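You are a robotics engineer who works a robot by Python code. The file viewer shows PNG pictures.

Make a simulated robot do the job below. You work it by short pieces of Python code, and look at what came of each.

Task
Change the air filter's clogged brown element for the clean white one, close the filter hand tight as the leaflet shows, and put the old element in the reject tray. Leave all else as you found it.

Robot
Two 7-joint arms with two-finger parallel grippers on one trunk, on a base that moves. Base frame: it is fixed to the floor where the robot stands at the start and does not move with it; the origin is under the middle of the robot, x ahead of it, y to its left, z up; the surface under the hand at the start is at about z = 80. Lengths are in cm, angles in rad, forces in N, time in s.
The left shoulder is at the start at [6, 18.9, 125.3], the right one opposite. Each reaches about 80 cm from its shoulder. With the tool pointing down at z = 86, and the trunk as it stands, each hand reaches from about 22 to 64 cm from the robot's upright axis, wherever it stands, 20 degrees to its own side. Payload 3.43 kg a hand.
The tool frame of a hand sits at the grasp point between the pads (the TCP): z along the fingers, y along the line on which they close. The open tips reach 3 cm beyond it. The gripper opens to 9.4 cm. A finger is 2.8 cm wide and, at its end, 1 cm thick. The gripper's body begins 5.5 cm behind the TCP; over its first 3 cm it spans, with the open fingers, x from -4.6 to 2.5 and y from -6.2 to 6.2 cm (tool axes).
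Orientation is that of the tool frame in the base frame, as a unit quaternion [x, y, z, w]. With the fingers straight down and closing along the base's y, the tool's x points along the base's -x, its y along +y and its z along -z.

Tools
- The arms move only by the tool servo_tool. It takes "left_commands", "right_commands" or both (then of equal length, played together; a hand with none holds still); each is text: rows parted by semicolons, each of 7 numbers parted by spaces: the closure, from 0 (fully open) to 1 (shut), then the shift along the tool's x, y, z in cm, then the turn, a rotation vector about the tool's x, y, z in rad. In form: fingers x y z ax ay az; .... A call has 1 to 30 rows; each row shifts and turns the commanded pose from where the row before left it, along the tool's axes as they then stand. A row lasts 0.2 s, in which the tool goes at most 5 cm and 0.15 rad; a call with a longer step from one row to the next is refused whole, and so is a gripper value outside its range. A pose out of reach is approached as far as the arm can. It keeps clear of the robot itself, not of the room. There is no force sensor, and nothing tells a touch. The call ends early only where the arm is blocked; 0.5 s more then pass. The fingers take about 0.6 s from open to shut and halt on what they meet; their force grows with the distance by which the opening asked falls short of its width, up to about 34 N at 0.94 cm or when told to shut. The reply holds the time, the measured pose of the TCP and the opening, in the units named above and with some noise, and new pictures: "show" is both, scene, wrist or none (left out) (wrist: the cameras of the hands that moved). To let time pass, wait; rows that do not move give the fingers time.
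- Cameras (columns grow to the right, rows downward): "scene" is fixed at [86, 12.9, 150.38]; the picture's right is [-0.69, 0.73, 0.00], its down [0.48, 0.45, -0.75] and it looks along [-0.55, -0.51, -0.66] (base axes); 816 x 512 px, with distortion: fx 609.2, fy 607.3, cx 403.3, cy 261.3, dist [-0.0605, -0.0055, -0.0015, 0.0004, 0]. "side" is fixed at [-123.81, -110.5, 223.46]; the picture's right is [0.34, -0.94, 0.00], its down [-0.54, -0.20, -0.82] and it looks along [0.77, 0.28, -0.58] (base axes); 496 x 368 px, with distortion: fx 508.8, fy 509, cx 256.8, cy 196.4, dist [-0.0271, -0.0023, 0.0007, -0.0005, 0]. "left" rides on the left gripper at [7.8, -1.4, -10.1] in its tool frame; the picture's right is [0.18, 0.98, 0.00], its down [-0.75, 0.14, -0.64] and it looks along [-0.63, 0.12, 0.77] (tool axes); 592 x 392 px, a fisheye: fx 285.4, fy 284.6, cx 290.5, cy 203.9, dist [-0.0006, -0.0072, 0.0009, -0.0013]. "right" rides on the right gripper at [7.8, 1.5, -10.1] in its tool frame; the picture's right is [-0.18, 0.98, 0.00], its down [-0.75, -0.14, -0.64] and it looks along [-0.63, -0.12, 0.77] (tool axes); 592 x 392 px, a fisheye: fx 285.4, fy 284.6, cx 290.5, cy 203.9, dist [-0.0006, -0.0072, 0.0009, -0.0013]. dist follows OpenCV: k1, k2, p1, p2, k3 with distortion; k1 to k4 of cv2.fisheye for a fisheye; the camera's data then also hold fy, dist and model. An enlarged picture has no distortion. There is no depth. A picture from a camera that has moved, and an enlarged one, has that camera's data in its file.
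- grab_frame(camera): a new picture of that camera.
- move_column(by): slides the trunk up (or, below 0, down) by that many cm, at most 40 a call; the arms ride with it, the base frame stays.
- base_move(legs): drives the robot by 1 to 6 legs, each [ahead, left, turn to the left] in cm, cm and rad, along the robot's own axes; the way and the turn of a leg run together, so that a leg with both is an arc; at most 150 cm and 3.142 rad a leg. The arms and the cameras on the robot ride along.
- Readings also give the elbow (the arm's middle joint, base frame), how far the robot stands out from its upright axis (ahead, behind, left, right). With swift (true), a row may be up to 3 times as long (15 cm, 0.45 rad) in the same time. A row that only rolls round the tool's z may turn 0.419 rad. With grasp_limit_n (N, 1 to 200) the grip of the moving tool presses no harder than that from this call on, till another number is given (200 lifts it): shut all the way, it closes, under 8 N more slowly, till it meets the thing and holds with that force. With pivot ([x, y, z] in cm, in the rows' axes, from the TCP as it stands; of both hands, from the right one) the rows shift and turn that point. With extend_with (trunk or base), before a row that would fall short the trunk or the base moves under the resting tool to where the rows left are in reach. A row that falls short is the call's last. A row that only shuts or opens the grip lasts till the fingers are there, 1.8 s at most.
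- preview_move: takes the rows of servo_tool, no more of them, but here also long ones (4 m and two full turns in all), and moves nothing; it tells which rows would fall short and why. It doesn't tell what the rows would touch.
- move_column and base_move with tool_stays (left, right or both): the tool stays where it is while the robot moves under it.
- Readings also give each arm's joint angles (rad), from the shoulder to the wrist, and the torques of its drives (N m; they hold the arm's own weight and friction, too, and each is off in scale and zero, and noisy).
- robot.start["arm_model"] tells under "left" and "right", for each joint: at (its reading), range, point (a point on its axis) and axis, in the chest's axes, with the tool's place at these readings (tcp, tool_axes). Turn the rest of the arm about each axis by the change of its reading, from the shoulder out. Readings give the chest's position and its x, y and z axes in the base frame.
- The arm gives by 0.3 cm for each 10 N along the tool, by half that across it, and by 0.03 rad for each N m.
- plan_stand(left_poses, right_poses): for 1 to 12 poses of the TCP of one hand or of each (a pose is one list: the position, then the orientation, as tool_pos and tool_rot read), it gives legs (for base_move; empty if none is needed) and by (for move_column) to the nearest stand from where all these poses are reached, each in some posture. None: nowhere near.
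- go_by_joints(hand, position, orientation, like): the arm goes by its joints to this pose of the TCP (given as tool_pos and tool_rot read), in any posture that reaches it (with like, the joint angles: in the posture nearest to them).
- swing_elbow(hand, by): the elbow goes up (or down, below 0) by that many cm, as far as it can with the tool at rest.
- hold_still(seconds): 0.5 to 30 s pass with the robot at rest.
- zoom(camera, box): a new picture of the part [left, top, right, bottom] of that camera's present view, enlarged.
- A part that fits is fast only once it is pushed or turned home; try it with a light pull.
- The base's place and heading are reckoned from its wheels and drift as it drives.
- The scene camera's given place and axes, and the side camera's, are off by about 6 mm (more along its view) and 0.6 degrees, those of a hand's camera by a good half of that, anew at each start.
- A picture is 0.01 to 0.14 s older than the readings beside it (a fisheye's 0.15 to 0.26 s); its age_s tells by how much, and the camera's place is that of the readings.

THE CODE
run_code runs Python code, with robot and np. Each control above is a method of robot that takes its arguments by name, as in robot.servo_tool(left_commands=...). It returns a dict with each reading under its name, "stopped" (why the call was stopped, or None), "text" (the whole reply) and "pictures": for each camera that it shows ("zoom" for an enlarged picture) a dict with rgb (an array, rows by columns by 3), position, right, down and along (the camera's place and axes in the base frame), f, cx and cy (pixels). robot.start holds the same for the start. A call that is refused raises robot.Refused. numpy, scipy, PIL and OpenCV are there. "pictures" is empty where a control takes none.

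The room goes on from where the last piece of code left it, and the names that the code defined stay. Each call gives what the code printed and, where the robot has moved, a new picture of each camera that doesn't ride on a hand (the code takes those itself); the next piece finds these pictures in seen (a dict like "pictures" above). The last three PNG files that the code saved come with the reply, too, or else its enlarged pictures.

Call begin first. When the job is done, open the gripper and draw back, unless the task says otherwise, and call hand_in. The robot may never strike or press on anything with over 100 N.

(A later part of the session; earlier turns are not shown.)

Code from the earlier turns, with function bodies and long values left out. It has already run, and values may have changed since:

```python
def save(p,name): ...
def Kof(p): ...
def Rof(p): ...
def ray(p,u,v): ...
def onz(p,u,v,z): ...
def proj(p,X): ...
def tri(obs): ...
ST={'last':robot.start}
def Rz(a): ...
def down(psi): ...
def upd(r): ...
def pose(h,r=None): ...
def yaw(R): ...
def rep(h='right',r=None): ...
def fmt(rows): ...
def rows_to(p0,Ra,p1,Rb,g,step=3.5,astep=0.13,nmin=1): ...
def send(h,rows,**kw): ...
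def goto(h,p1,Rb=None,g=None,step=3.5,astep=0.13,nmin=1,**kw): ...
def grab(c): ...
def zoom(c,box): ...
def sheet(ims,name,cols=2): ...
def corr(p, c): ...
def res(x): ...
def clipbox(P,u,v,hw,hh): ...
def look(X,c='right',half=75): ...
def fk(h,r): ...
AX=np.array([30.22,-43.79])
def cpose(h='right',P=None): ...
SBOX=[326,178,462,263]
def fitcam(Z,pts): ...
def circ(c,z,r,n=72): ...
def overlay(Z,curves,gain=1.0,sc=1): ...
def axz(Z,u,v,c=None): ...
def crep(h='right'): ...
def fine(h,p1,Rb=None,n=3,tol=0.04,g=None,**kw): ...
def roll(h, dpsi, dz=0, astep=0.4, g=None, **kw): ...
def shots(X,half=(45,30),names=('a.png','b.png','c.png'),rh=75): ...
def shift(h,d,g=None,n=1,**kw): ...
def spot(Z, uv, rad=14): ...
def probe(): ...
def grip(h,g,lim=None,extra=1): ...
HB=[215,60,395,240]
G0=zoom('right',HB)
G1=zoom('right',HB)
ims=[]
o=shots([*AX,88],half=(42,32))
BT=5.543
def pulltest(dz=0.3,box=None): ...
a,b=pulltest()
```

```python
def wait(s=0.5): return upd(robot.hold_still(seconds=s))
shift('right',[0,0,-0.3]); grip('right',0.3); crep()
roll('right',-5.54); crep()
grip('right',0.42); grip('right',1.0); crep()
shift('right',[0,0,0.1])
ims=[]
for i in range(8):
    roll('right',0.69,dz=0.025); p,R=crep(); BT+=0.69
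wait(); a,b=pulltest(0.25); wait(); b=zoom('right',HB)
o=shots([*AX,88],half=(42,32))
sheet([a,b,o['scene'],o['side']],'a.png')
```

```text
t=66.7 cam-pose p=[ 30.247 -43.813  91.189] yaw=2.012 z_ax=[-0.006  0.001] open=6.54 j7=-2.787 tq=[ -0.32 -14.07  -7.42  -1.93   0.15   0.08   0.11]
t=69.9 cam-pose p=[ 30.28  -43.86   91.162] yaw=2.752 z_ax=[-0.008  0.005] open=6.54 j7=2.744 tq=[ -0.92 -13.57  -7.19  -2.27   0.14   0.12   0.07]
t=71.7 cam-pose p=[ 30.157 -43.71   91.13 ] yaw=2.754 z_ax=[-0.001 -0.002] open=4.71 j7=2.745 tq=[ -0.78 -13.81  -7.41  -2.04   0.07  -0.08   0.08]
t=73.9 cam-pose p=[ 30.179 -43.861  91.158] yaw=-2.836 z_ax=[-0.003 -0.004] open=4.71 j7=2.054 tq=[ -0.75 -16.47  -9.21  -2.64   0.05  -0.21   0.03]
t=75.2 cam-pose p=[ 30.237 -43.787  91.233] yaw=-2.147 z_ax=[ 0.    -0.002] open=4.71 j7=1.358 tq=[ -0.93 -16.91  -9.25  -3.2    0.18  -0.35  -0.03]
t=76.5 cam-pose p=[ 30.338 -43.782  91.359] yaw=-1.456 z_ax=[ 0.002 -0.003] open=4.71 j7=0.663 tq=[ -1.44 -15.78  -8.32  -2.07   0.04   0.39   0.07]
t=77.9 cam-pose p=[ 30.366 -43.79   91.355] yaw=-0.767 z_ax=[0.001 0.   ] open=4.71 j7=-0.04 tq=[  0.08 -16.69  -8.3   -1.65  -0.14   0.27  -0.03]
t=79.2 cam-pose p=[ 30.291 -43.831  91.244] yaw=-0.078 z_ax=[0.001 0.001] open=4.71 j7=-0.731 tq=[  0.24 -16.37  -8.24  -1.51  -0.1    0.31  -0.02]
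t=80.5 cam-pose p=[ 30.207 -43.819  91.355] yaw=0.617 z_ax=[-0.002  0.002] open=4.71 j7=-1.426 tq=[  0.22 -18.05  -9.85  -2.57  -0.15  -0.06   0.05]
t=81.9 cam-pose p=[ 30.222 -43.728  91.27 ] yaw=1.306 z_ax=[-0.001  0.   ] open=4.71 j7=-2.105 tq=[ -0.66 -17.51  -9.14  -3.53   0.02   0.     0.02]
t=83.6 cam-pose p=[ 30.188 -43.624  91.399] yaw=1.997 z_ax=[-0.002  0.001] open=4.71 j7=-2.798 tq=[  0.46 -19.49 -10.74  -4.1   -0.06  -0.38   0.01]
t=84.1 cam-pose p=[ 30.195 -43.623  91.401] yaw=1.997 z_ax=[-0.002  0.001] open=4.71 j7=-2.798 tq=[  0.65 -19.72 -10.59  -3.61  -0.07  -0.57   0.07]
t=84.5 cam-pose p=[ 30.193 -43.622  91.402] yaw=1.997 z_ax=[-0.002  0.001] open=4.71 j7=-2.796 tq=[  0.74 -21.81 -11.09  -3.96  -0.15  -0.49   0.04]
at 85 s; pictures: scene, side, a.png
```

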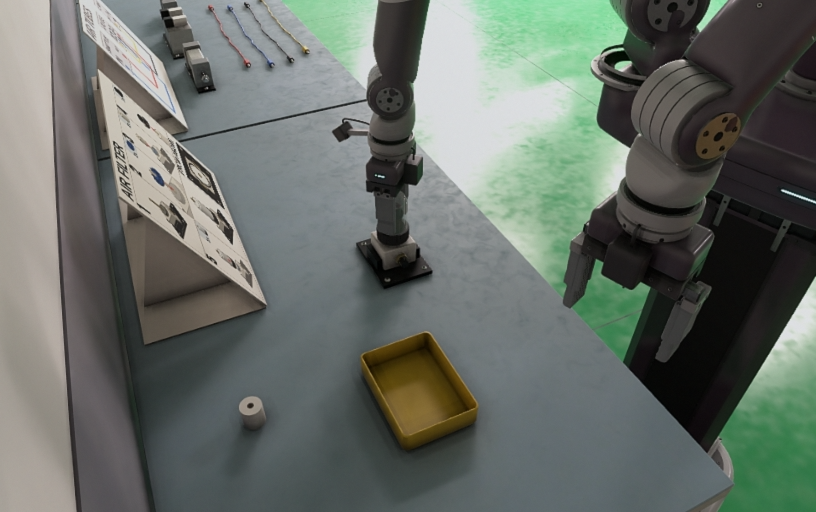

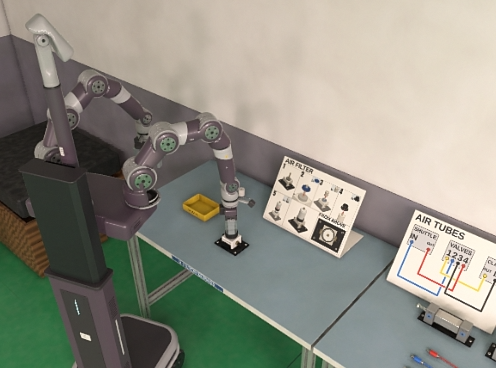

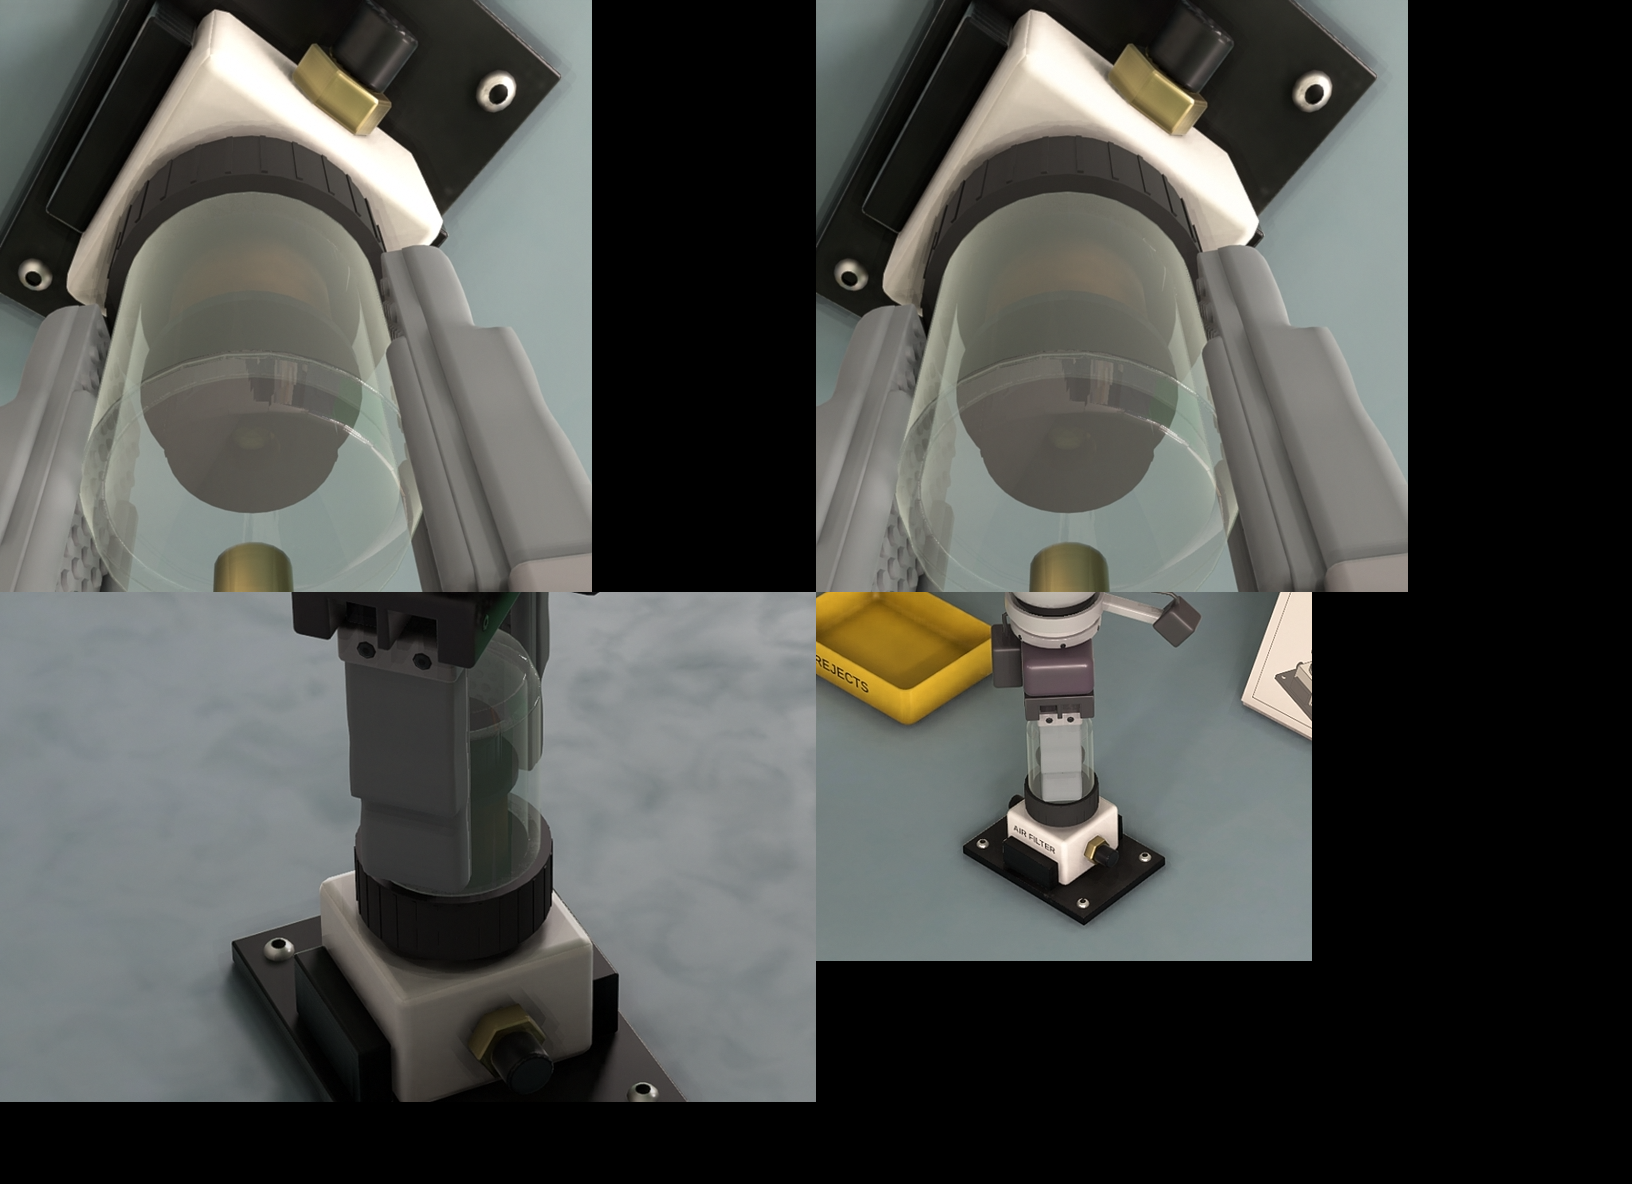

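```python
shift('right',[0,0,-0.65]); crep(); grip('right',0.3); crep()
roll('right',-5.52); crep()
grip('right',0.42); grip('right',1.0); p0,_=crep()
shift('right',[0,0,0.2]);crep()
for i in range(8):
    roll('right',0.69,dz=0.015); p,R=crep(); BT+=0.69
wait(); b=zoom('right',HB)
o=shots([*AX,88],half=(42,32))
sheet([b,o['scene']],'a.png'); print(BT)
```

```text
t=85.4 cam-pose p=[ 30.185 -43.616  91.398] yaw=1.997 z_ax=[-0.002  0.001] open=4.71 j7=-2.798 tq=[  0.39 -15.11  -8.    -3.29  -0.06  -0.39   0.04]
t=86.9 cam-pose p=[ 30.145 -43.845  91.261] yaw=1.998 z_ax=[-0.003  0.001] open=6.58 j7=-2.794 tq=[ -0.59 -14.3   -6.71  -1.8    0.14   0.     0.08]
t=90.2 cam-pose p=[ 30.093 -43.637  90.995] yaw=2.753 z_ax=[-0.005  0.003] open=6.58 j7=2.744 tq=[ -0.46 -13.78  -6.94  -1.79   0.14   0.09   0.04]
t=91.9 cam-pose p=[ 30.17  -43.818  91.203] yaw=2.762 z_ax=[-0.007  0.004] open=4.76 j7=2.731 tq=[  0.1  -14.36  -6.86  -1.83  -0.07  -0.26   0.1 ]
t=92.4 cam-pose p=[ 30.169 -43.817  91.194] yaw=2.762 z_ax=[-0.007  0.004] open=4.76 j7=2.731 tq=[  0.77 -16.4   -7.81  -2.35  -0.03  -0.27   0.01]
t=93.7 cam-pose p=[ 30.217 -43.75   91.235] yaw=-2.839 z_ax=[-0.008 -0.002] open=4.76 j7=2.086 tq=[ -0.61 -16.24  -7.88  -1.36   0.06   0.4    0.06]
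t=95.0 cam-pose p=[ 30.322 -43.906  91.273] yaw=-2.138 z_ax=[-0.005 -0.008] open=4.76 j7=1.396 tq=[ -0.65 -16.24  -8.31  -1.74   0.01   0.35   0.07]
t=96.5 cam-pose p=[ 30.221 -43.697  91.149] yaw=-1.447 z_ax=[ 0.001 -0.008] open=4.76 j7=0.679 tq=[  0.96 -15.47  -8.2   -2.29  -0.01   0.47   0.03]
t=97.8 cam-pose p=[ 30.179 -43.777  91.223] yaw=-0.763 z_ax=[ 0.004 -0.005] open=4.76 j7=-0.037 tq=[  0.11 -15.65  -8.1   -1.92  -0.12   0.39   0.02]
t=99.2 cam-pose p=[ 30.249 -43.831  91.432] yaw=-0.071 z_ax=[ 0.009 -0.001] open=4.76 j7=-0.766 tq=[  0.21 -15.84  -8.2   -2.3   -0.09   0.38   0.  ]
t=100.5 cam-pose p=[ 30.246 -43.827  91.433] yaw=0.615 z_ax=[0.007 0.004] open=4.76 j7=-1.468 tq=[  0.37 -16.11  -7.35  -1.82   0.     0.22  -0.04]
t=101.8 cam-pose p=[ 30.278 -43.787  91.23 ] yaw=1.310 z_ax=[0.002 0.007] open=4.76 j7=-2.152 tq=[ -0.1  -15.58  -8.23  -2.56  -0.07  -0.23   0.06]
t=103.2 cam-pose p=[ 30.164 -43.789  91.338] yaw=1.999 z_ax=[-0.004  0.007] open=4.76 j7=-2.815 tq=[  0.21 -15.79  -7.66  -2.05  -0.01  -0.14   0.07]
16.582999999999995
at 104 s; pictures: scene, side, a.png
```

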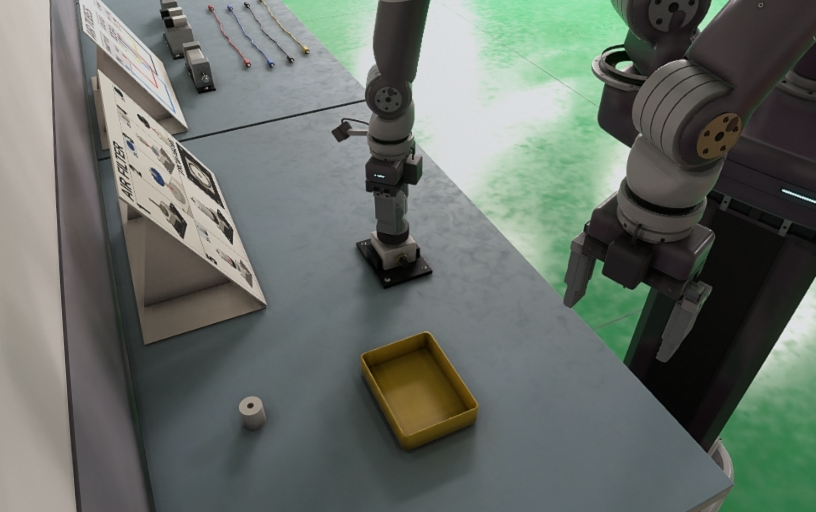

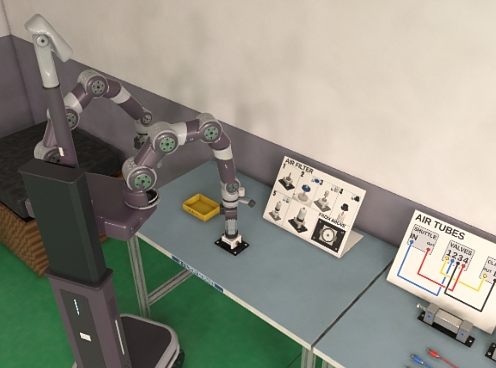

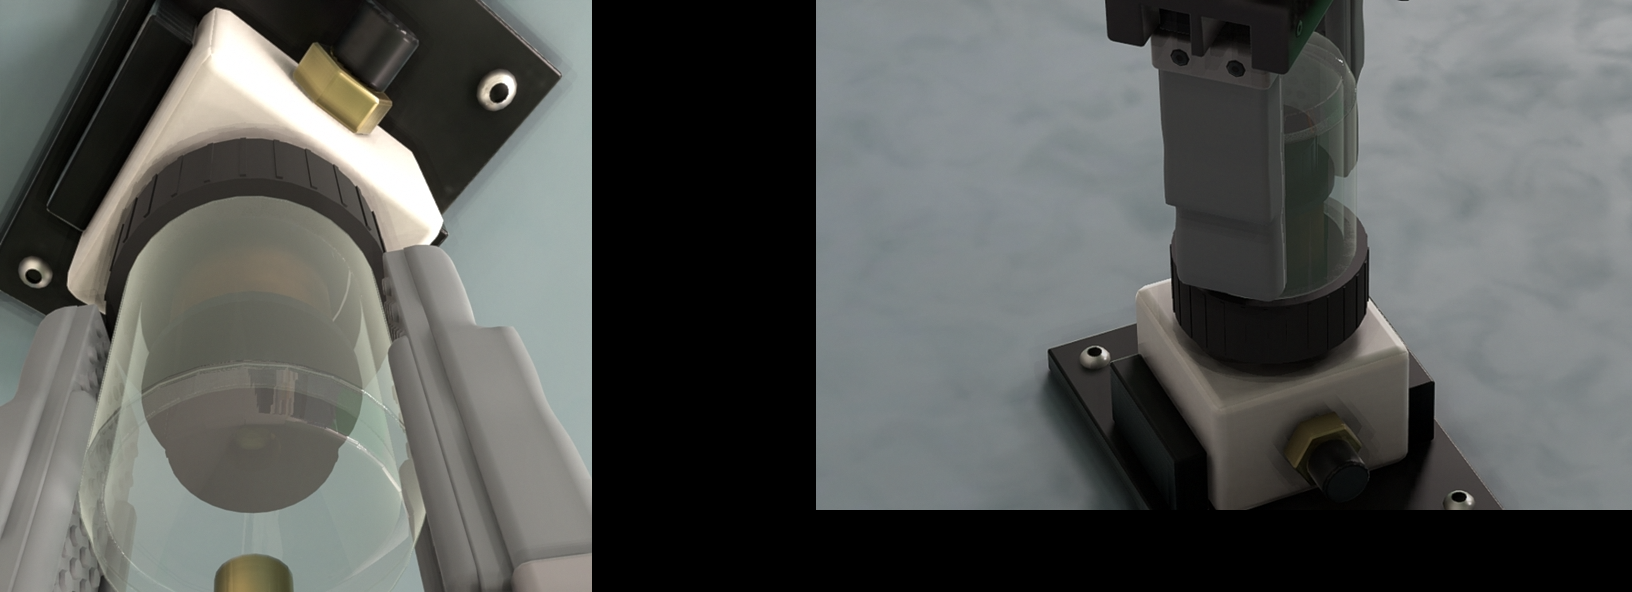

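```python
a,b=pulltest(0.25); wait(); b=zoom('right',HB)
sheet([a,b],'a.png')
```

```text
t=103.7 cam-pose p=[ 30.162 -43.788  91.339] yaw=1.999 z_ax=[-0.004  0.007] open=4.76 j7=-2.815 tq=[  0.12 -15.39  -8.09  -2.5    0.06  -0.11   0.  ]
t=104.1 cam-pose p=[ 30.162 -43.787  91.34 ] yaw=1.999 z_ax=[-0.004  0.007] open=4.76 j7=-2.815 tq=[  0.1  -17.22  -8.42  -2.57  -0.03  -0.2    0.14]
at 105 s; pictures: scene, side, a.png
```

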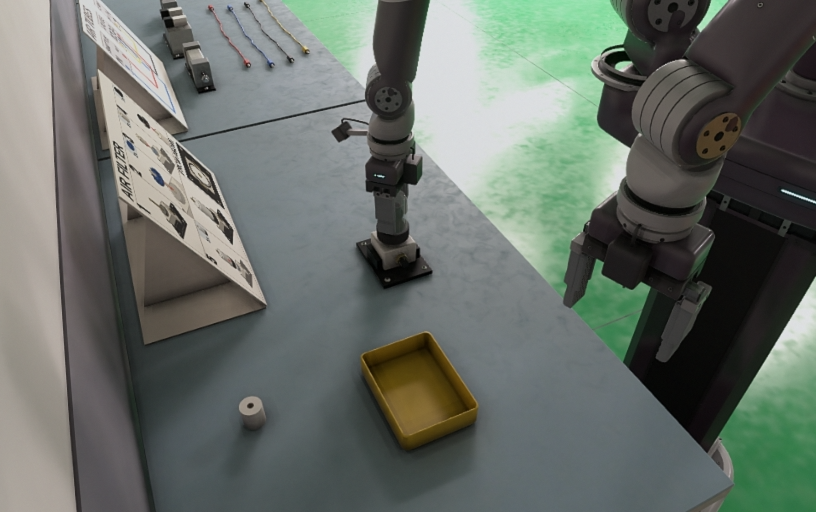

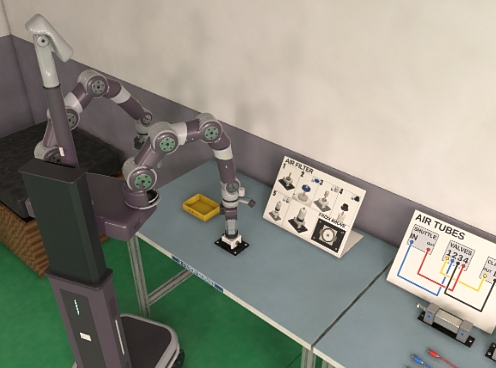

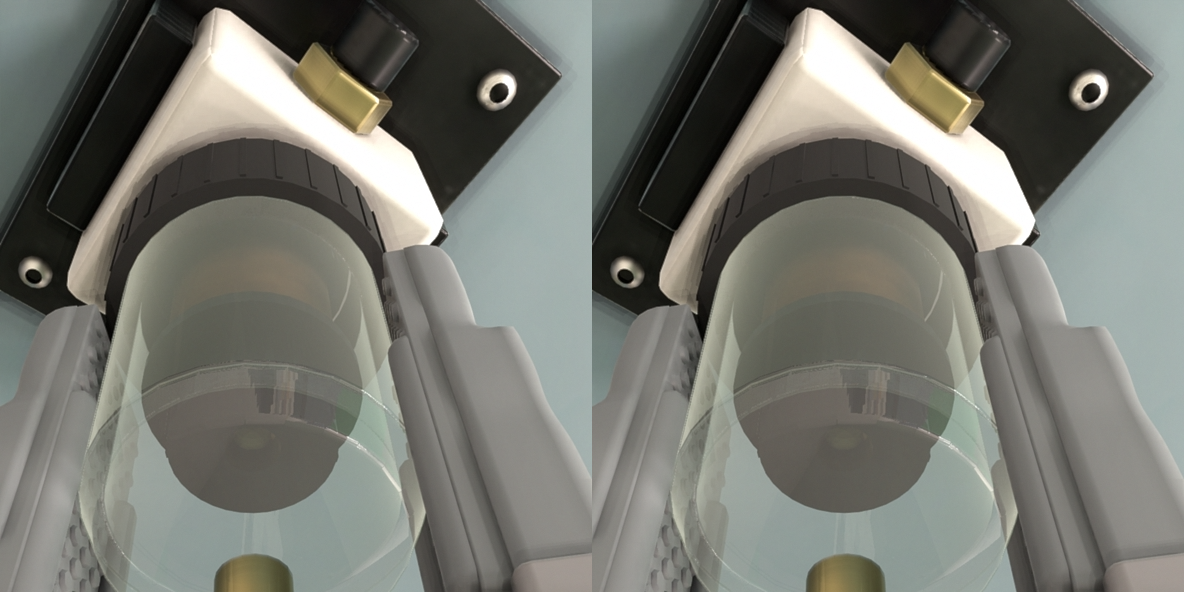

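```python
shift('right',[0,0,-0.35]); crep(); grip('right',0.3); crep()
roll('right',-5.52); crep()
grip('right',0.42); grip('right',1.0); p0,_=crep()
shift('right',[0,0,0.3]);crep()
for i in range(8):
    roll('right',0.69,dz=0.02); p,R=crep(); BT+=0.69
wait(); b=zoom('right',HB)
o=shots([*AX,88],half=(42,32))
sheet([b,o['scene']],'a.png'); print(BT)
```

```text
t=105.0 cam-pose p=[ 30.161 -43.79   91.338] yaw=1.999 z_ax=[-0.004  0.006] open=4.76 j7=-2.813 tq=[  0.01 -13.85  -7.07  -2.23  -0.08  -0.14   0.13]
t=105.8 cam-pose p=[ 30.207 -43.794  91.433] yaw=2.000 z_ax=[-0.005 -0.005] open=6.55 j7=-2.759 tq=[ -0.89 -14.56  -6.59  -1.57   0.04   0.06   0.14]
t=109.0 cam-pose p=[ 30.098 -43.847  91.213] yaw=2.759 z_ax=[-0.004  0.002] open=6.55 j7=2.728 tq=[ -1.31 -14.51  -6.67  -1.55   0.04  -0.12   0.02]
t=110.8 cam-pose p=[ 30.117 -43.778  91.353] yaw=2.760 z_ax=[-0.007  0.006] open=4.69 j7=2.731 tq=[ -0.46 -14.06  -7.11  -2.1    0.15  -0.06   0.05]
t=111.3 cam-pose p=[ 30.126 -43.777  91.355] yaw=2.761 z_ax=[-0.007  0.006] open=4.7 j7=2.733 tq=[ -0.7  -17.97  -8.91  -2.39   0.14  -0.05   0.13]
t=112.7 cam-pose p=[ 30.165 -43.738  91.352] yaw=-2.834 z_ax=[-0.008 -0.001] open=4.7 j7=2.07 tq=[ -0.98 -18.61 -10.51  -3.59  -0.01  -0.29   0.03]
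t=114.0 cam-pose p=[ 30.153 -43.773  91.364] yaw=-2.139 z_ax=[-0.006 -0.005] open=4.7 j7=1.396 tq=[ -1.47 -18.44  -9.76  -2.84   0.13   0.06  -0.03]
t=115.4 cam-pose p=[ 30.237 -43.893  91.32 ] yaw=-1.448 z_ax=[-0.001 -0.006] open=4.7 j7=0.689 tq=[ -0.32 -16.54  -8.41  -2.03   0.03   0.6    0.  ]
t=116.7 cam-pose p=[ 30.186 -43.675  91.61 ] yaw=-0.760 z_ax=[-0.011  0.002] open=4.7 j7=-0.009 tq=[ -0.98 -13.79  -6.87  -2.35   0.05   0.06   0.11]
t=118.1 cam-pose p=[ 30.167 -43.762  91.636] yaw=-0.069 z_ax=[-0.007 -0.001] open=4.7 j7=-0.705 tq=[ -0.56 -14.56  -6.17  -1.21   0.08   0.26   0.05]
t=119.4 cam-pose p=[ 30.195 -43.786  91.622] yaw=0.620 z_ax=[-0.007  0.003] open=4.7 j7=-1.388 tq=[ -1.01 -14.46  -7.22  -1.53   0.13   0.14   0.07]
t=120.9 cam-pose p=[ 30.121 -43.712  91.703] yaw=1.310 z_ax=[-0.01  -0.002] open=4.7 j7=-2.063 tq=[ -0.54 -14.07  -7.27  -2.17   0.18   0.07   0.06]
t=122.3 cam-pose p=[ 30.279 -43.747  91.717] yaw=1.998 z_ax=[-0.009  0.003] open=4.7 j7=-2.773 tq=[ -0.53 -14.37  -6.96  -1.75   0.02  -0.05   0.13]
22.103000000000005
at 123 s; pictures: scene, side, a.png
```

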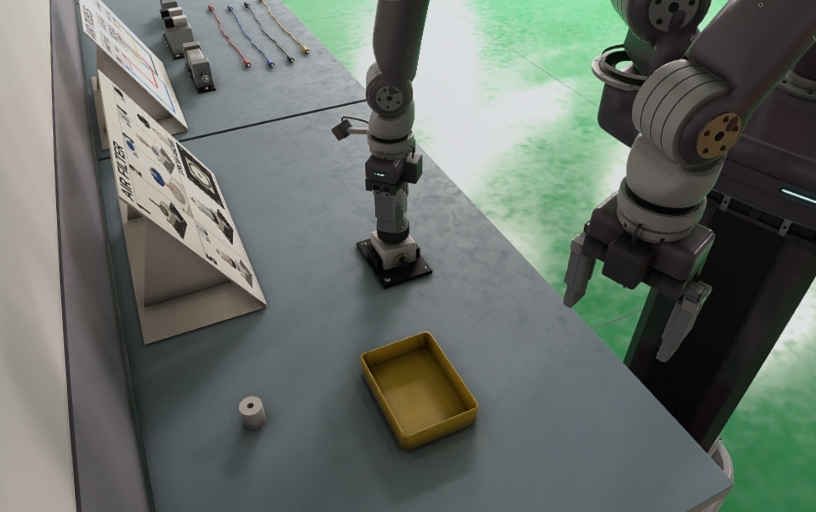

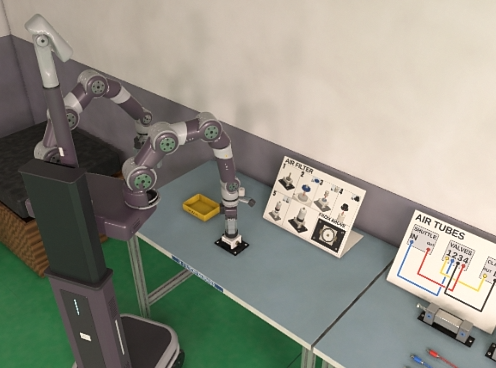

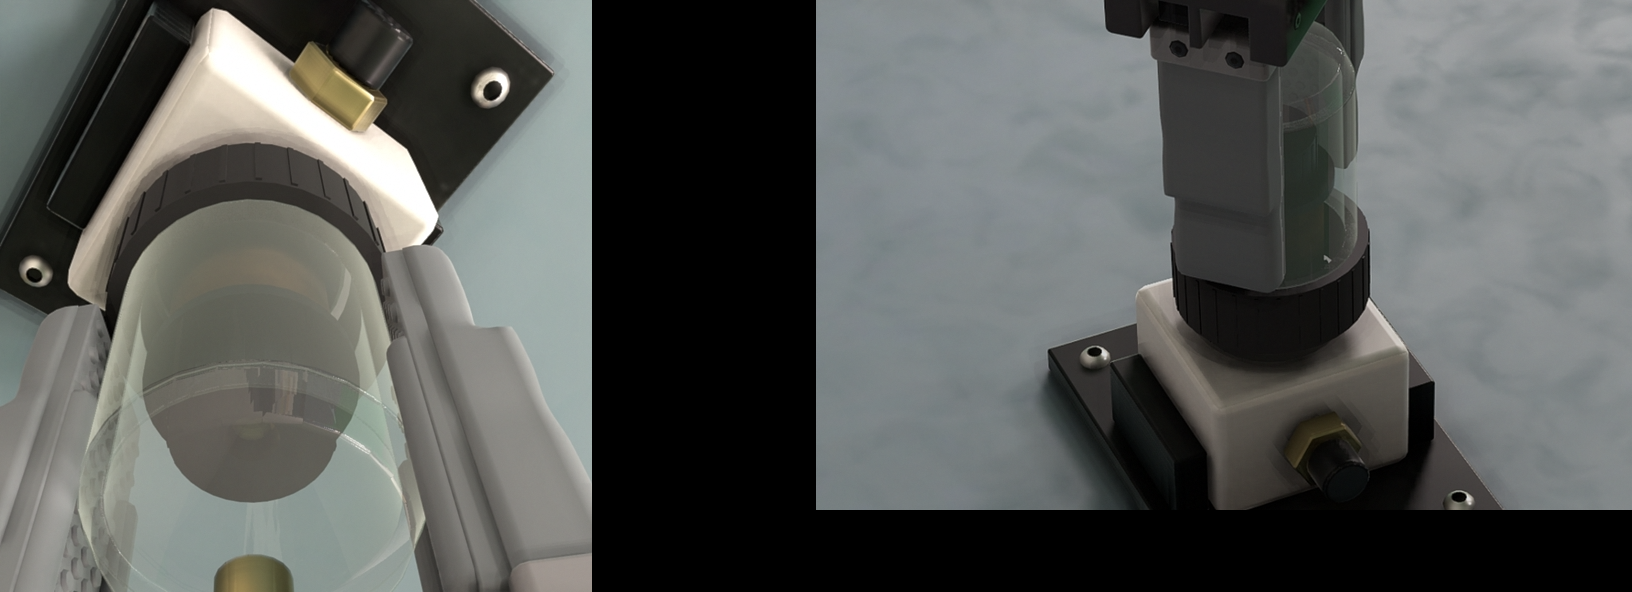

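```python
shift('right',[0,0,1.0],n=2); crep()
shift('right',[0,0,2.5],n=4); crep()
shift('right',[0,0,6],n=6); crep()
wait(); b=zoom('right',HB)
o=shots([*AX,90],half=(55,32))
sheet([b,o['scene'],o['side']],'a.png')
```

```text
t=123.6 cam-pose p=[ 30.176 -43.652  92.588] yaw=2.003 z_ax=[-0.009  0.004] open=4.73 j7=-2.782 tq=[ -0.38 -14.37  -6.73  -1.45   0.05   0.18   0.15]
t=124.8 cam-pose p=[ 30.186 -43.815  95.136] yaw=2.001 z_ax=[-0.009  0.002] open=4.68 j7=-2.784 tq=[ -0.63 -13.95  -6.7   -1.99   0.17  -0.01   0.02]
t=126.3 cam-pose p=[ 30.146 -43.75  101.04 ] yaw=2.002 z_ax=[-0.008  0.003] open=4.68 j7=-2.789 tq=[ -1.08 -13.19  -7.    -2.89   0.13   0.01   0.03]
at 127 s; pictures: scene, side, a.png
```

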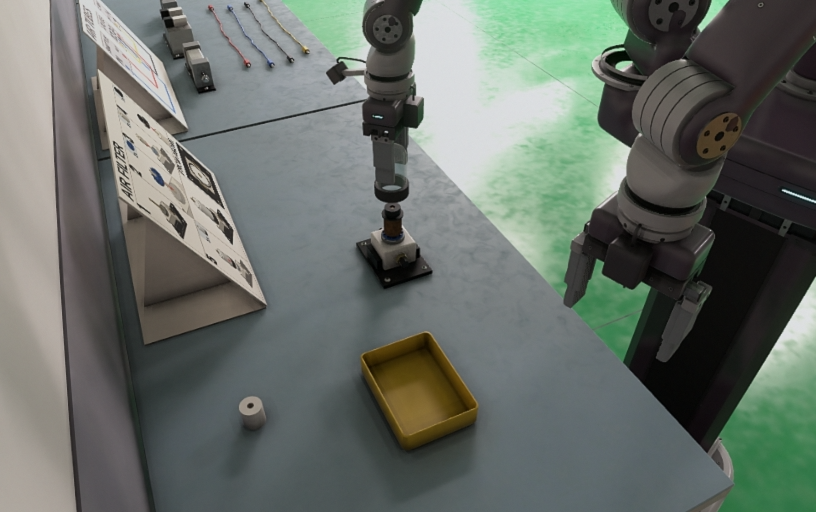

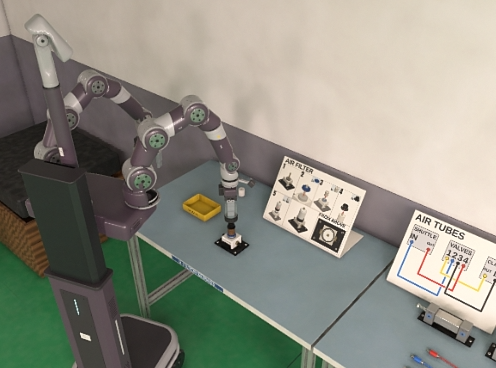

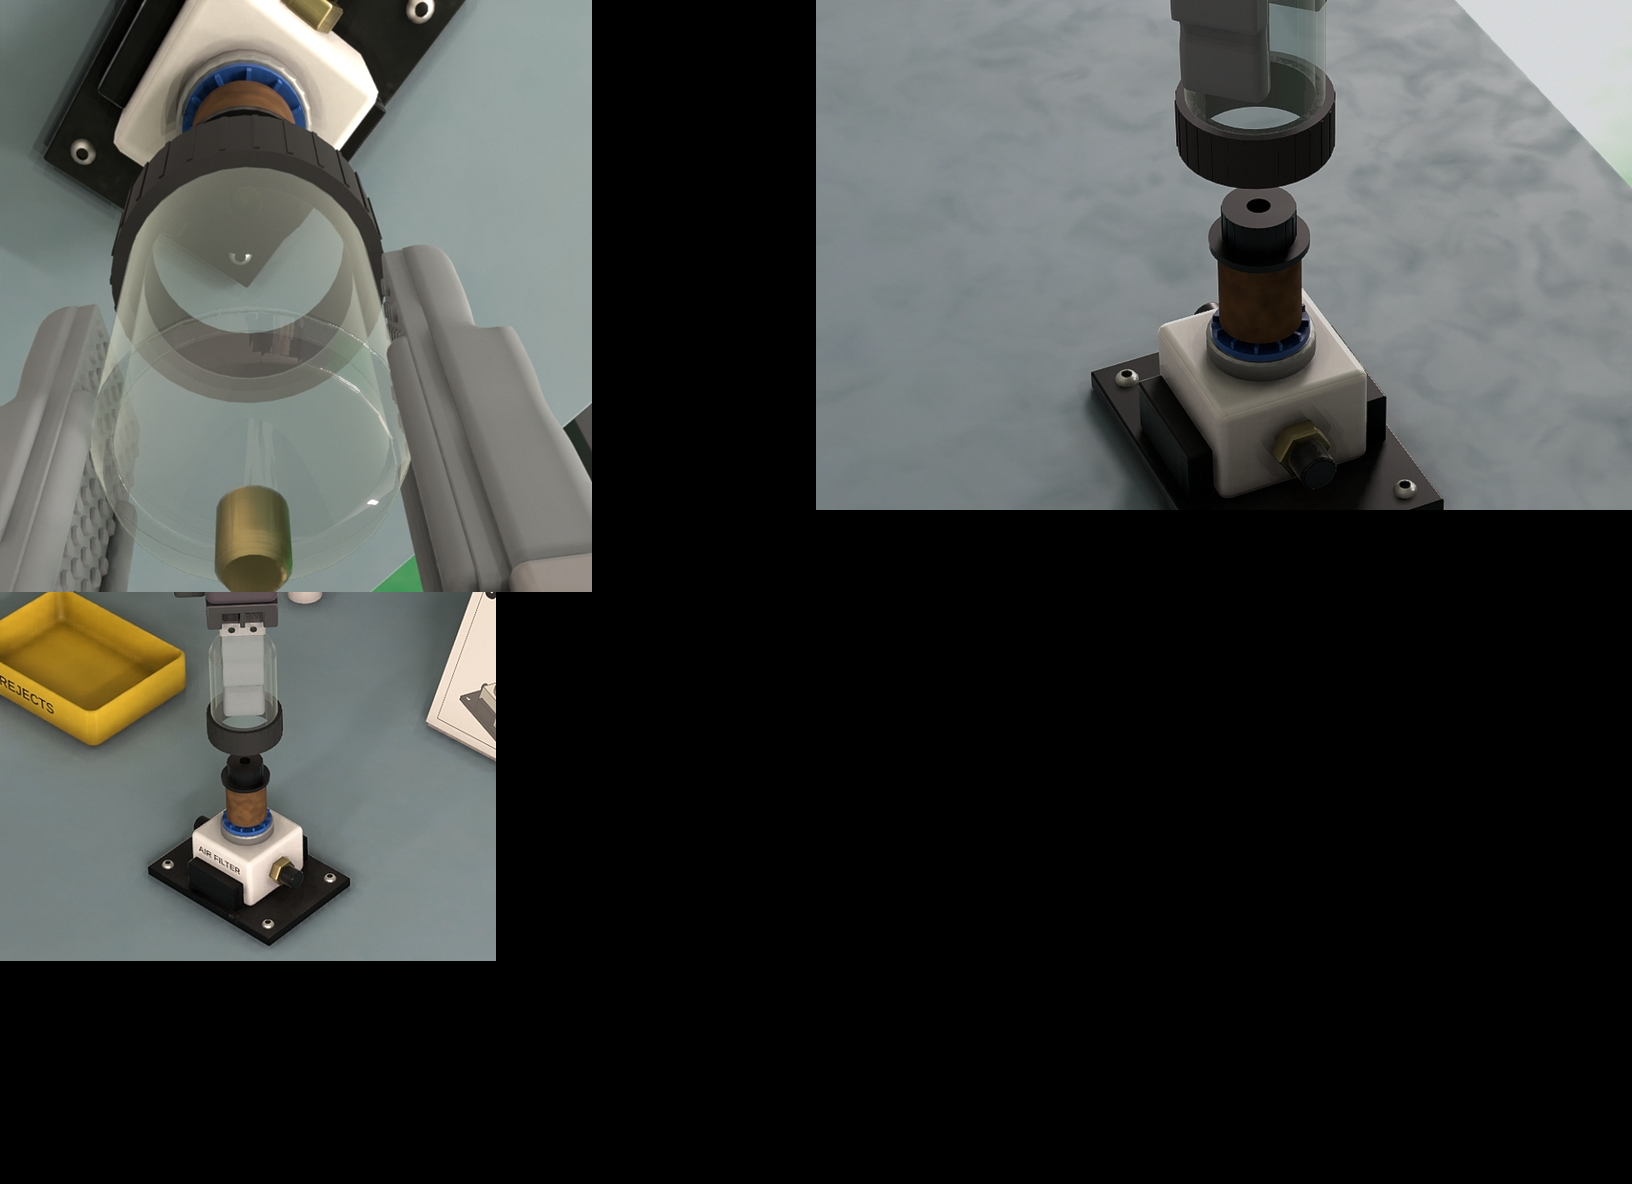

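```python
p,R=crep()
o=shots([*AX,97],half=(43,31),rh=100)
def bowlc(c,zb): return [circ(c,zb,2.72),circ(c,zb+2,2.72),circ(c,zb+7.2,2.4),circ(c,zb+9.78,0.4,24)]
zb=p[2]-6.4
sheet([overlay(o[k],bowlc(p,zb),gain=1.4) for k in ('scene','side','right')],'a.png')
print(zb)
```

```text
t=126.8 cam-pose p=[ 30.142 -43.746 101.014] yaw=2.002 z_ax=[-0.009  0.004] open=4.68 j7=-2.789 tq=[ -0.99 -13.22  -7.48  -2.77   0.09  -0.03   0.1 ]
94.61410560427471
at 127 s; pictures: a.png
```

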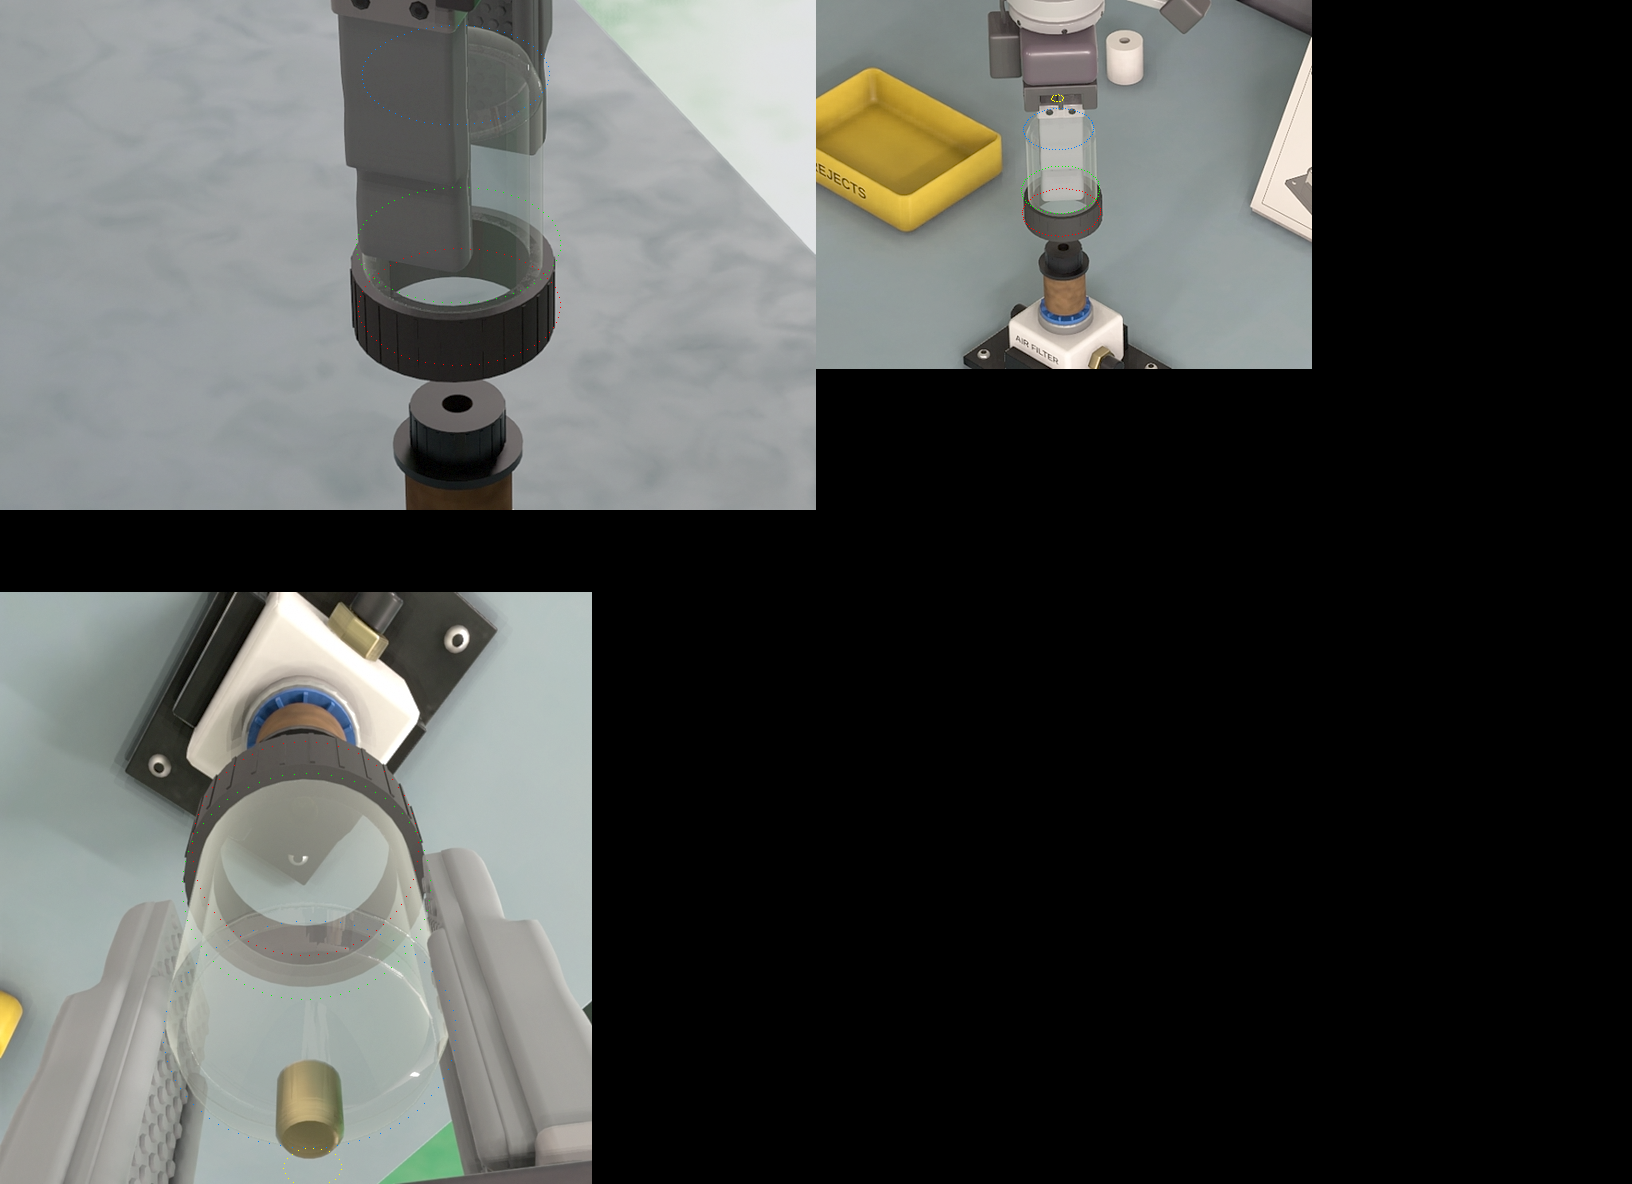

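```python
BOWL=np.array([23.,-59.])
shift('right',[0,0,2]); roll('right',-2.4); 
goto('right',[*BOWL,103],down(-0.4)); goto('right',[*BOWL,88.0],down(-0.4),step=2.5); wait(); crep()
o=shots([*BOWL,84],half=(43,31),rh=100)
for i in range(7):
    shift('right',[0,0,-0.2]); p,R=crep()
    tq=ST['last']['right_joint torques'][1]
    if i==0: tq0=tq
    if tq>tq0+2.0: break
o2=shots([*BOWL,84],half=(43,31),rh=100)
sheet([o['scene'],o['side'],o2['scene'],o2['side']],'a.png')
```

```text
t=133.3 cam-pose p=[ 22.983 -59.08   88.192] yaw=-0.400 z_ax=[-0.002 -0.002] open=4.68 j7=-0.761 tq=[ -0.63 -17.86  -7.95  -2.58   0.08   0.05   0.11]
t=133.7 cam-pose p=[ 22.915 -59.141  87.912] yaw=-0.403 z_ax=[-0.004 -0.004] open=4.68 j7=-0.761 tq=[ -0.68 -18.17  -7.53  -2.89   0.13   0.01   0.06]
t=134.3 cam-pose p=[ 23.098 -59.263  87.72 ] yaw=-0.402 z_ax=[-0.004 -0.004] open=4.68 j7=-0.759 tq=[ -0.93 -18.04  -8.15  -2.78   0.1   -0.07   0.05]
t=134.9 cam-pose p=[ 23.025 -59.146  87.527] yaw=-0.402 z_ax=[-0.003 -0.004] open=4.68 j7=-0.761 tq=[ -0.95 -17.54  -7.38  -2.93   0.11   0.03  -0.01]
t=135.4 cam-pose p=[ 22.948 -59.094  87.303] yaw=-0.401 z_ax=[-0.003 -0.003] open=4.68 j7=-0.761 tq=[ -0.57 -18.05  -7.6   -3.07   0.13  -0.02   0.  ]
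t=136.0 cam-pose p=[ 22.947 -59.128  87.07 ] yaw=-0.402 z_ax=[-0.002 -0.004] open=4.68 j7=-0.761 tq=[ -0.62 -18.06  -8.2   -2.73   0.18   0.07  -0.02]
t=136.5 cam-pose p=[ 23.039 -59.218  86.972] yaw=-0.401 z_ax=[-0.001 -0.001] open=4.68 j7=-0.77 tq=[ -1.34 -15.12  -6.89  -2.66   0.06  -0.13   0.12]
at 137 s; pictures: scene, side, a.png
```

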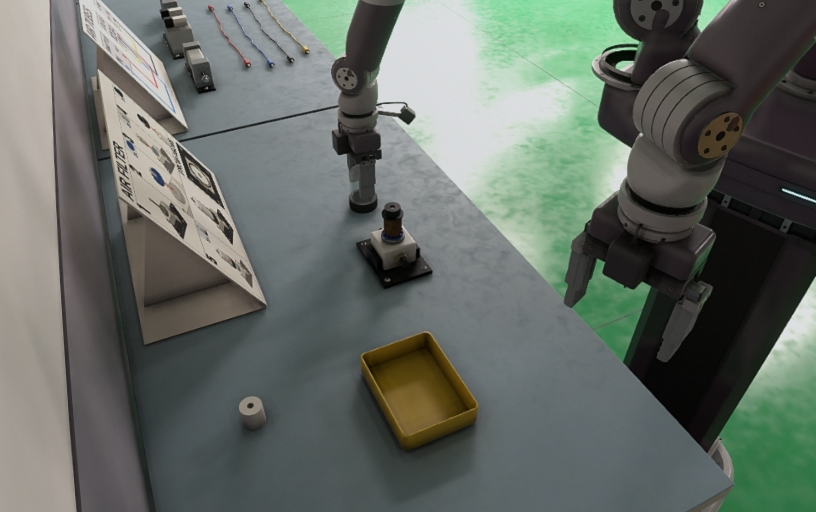

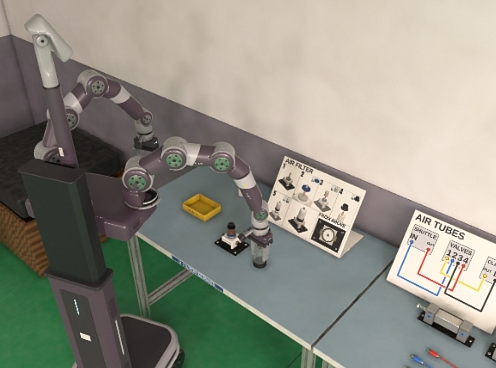

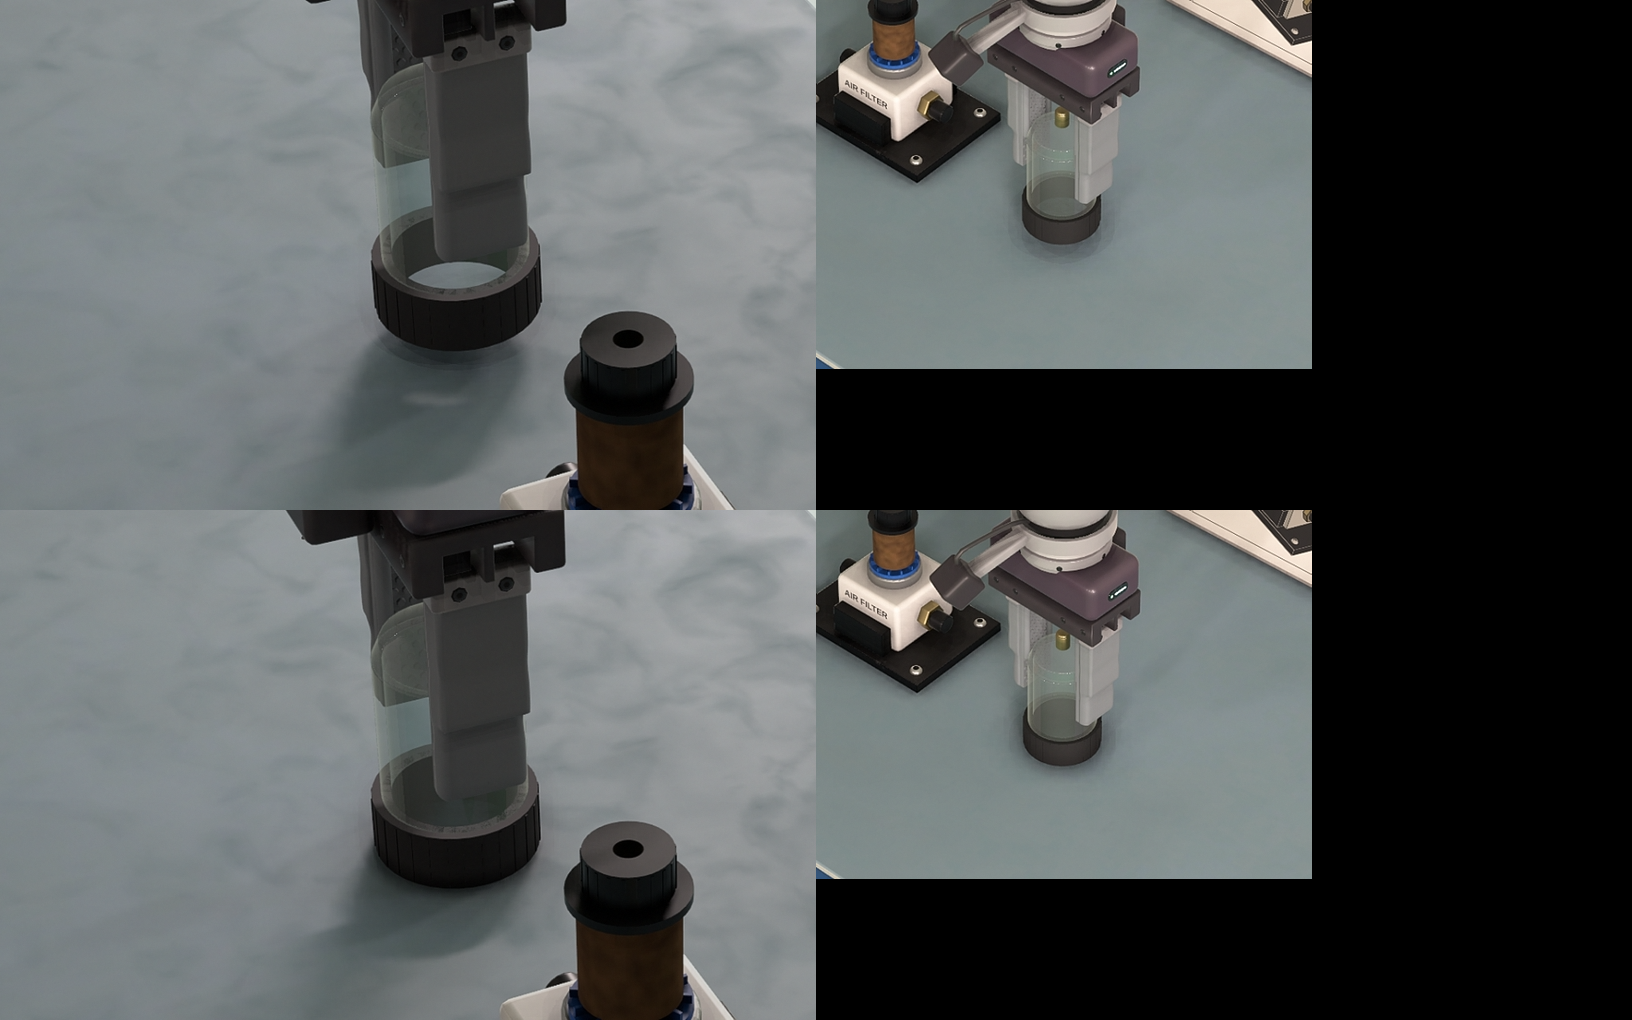

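```python
shift('right',[0,0,0.1]); grip('right',0.2,extra=2); 
shift('right',[0,0,12],n=5); 
goto('right',[*AX,99],down(-0.4)); roll('right',-3.13); 
goto('right',[*AX,96],down(-3.53),g=0.55); wait(); crep()
o=shots([*AX,90],half=(42,31),rh=60)
ZREF=zoom('scene',SBOX); ZREFD=zoom('side',[200,210,270,262])
def nutc(c,zt): return [circ(c,zt,1.33,48),circ(c,zt,0.42,24),circ(c,zt-1.3,1.8,48),circ(c,zt-1.6,1.8,48)]
cur=nutc(AX,91.38)+[circ(AX,86.2,1.5),circ(AX,85.0,2.0)]
sheet([overlay(o[k],cur,gain=1.4) for k in ('scene','side','right')],'a.png')
```

```text
t=144.8 cam-pose p=[ 30.352 -43.71   95.94 ] yaw=2.759 z_ax=[0.002 0.003] open=4.2 j7=2.716 tq=[ -0.84 -13.27  -7.41  -2.47   0.12   0.08   0.09]
at 145 s; pictures: scene, side, a.png
```

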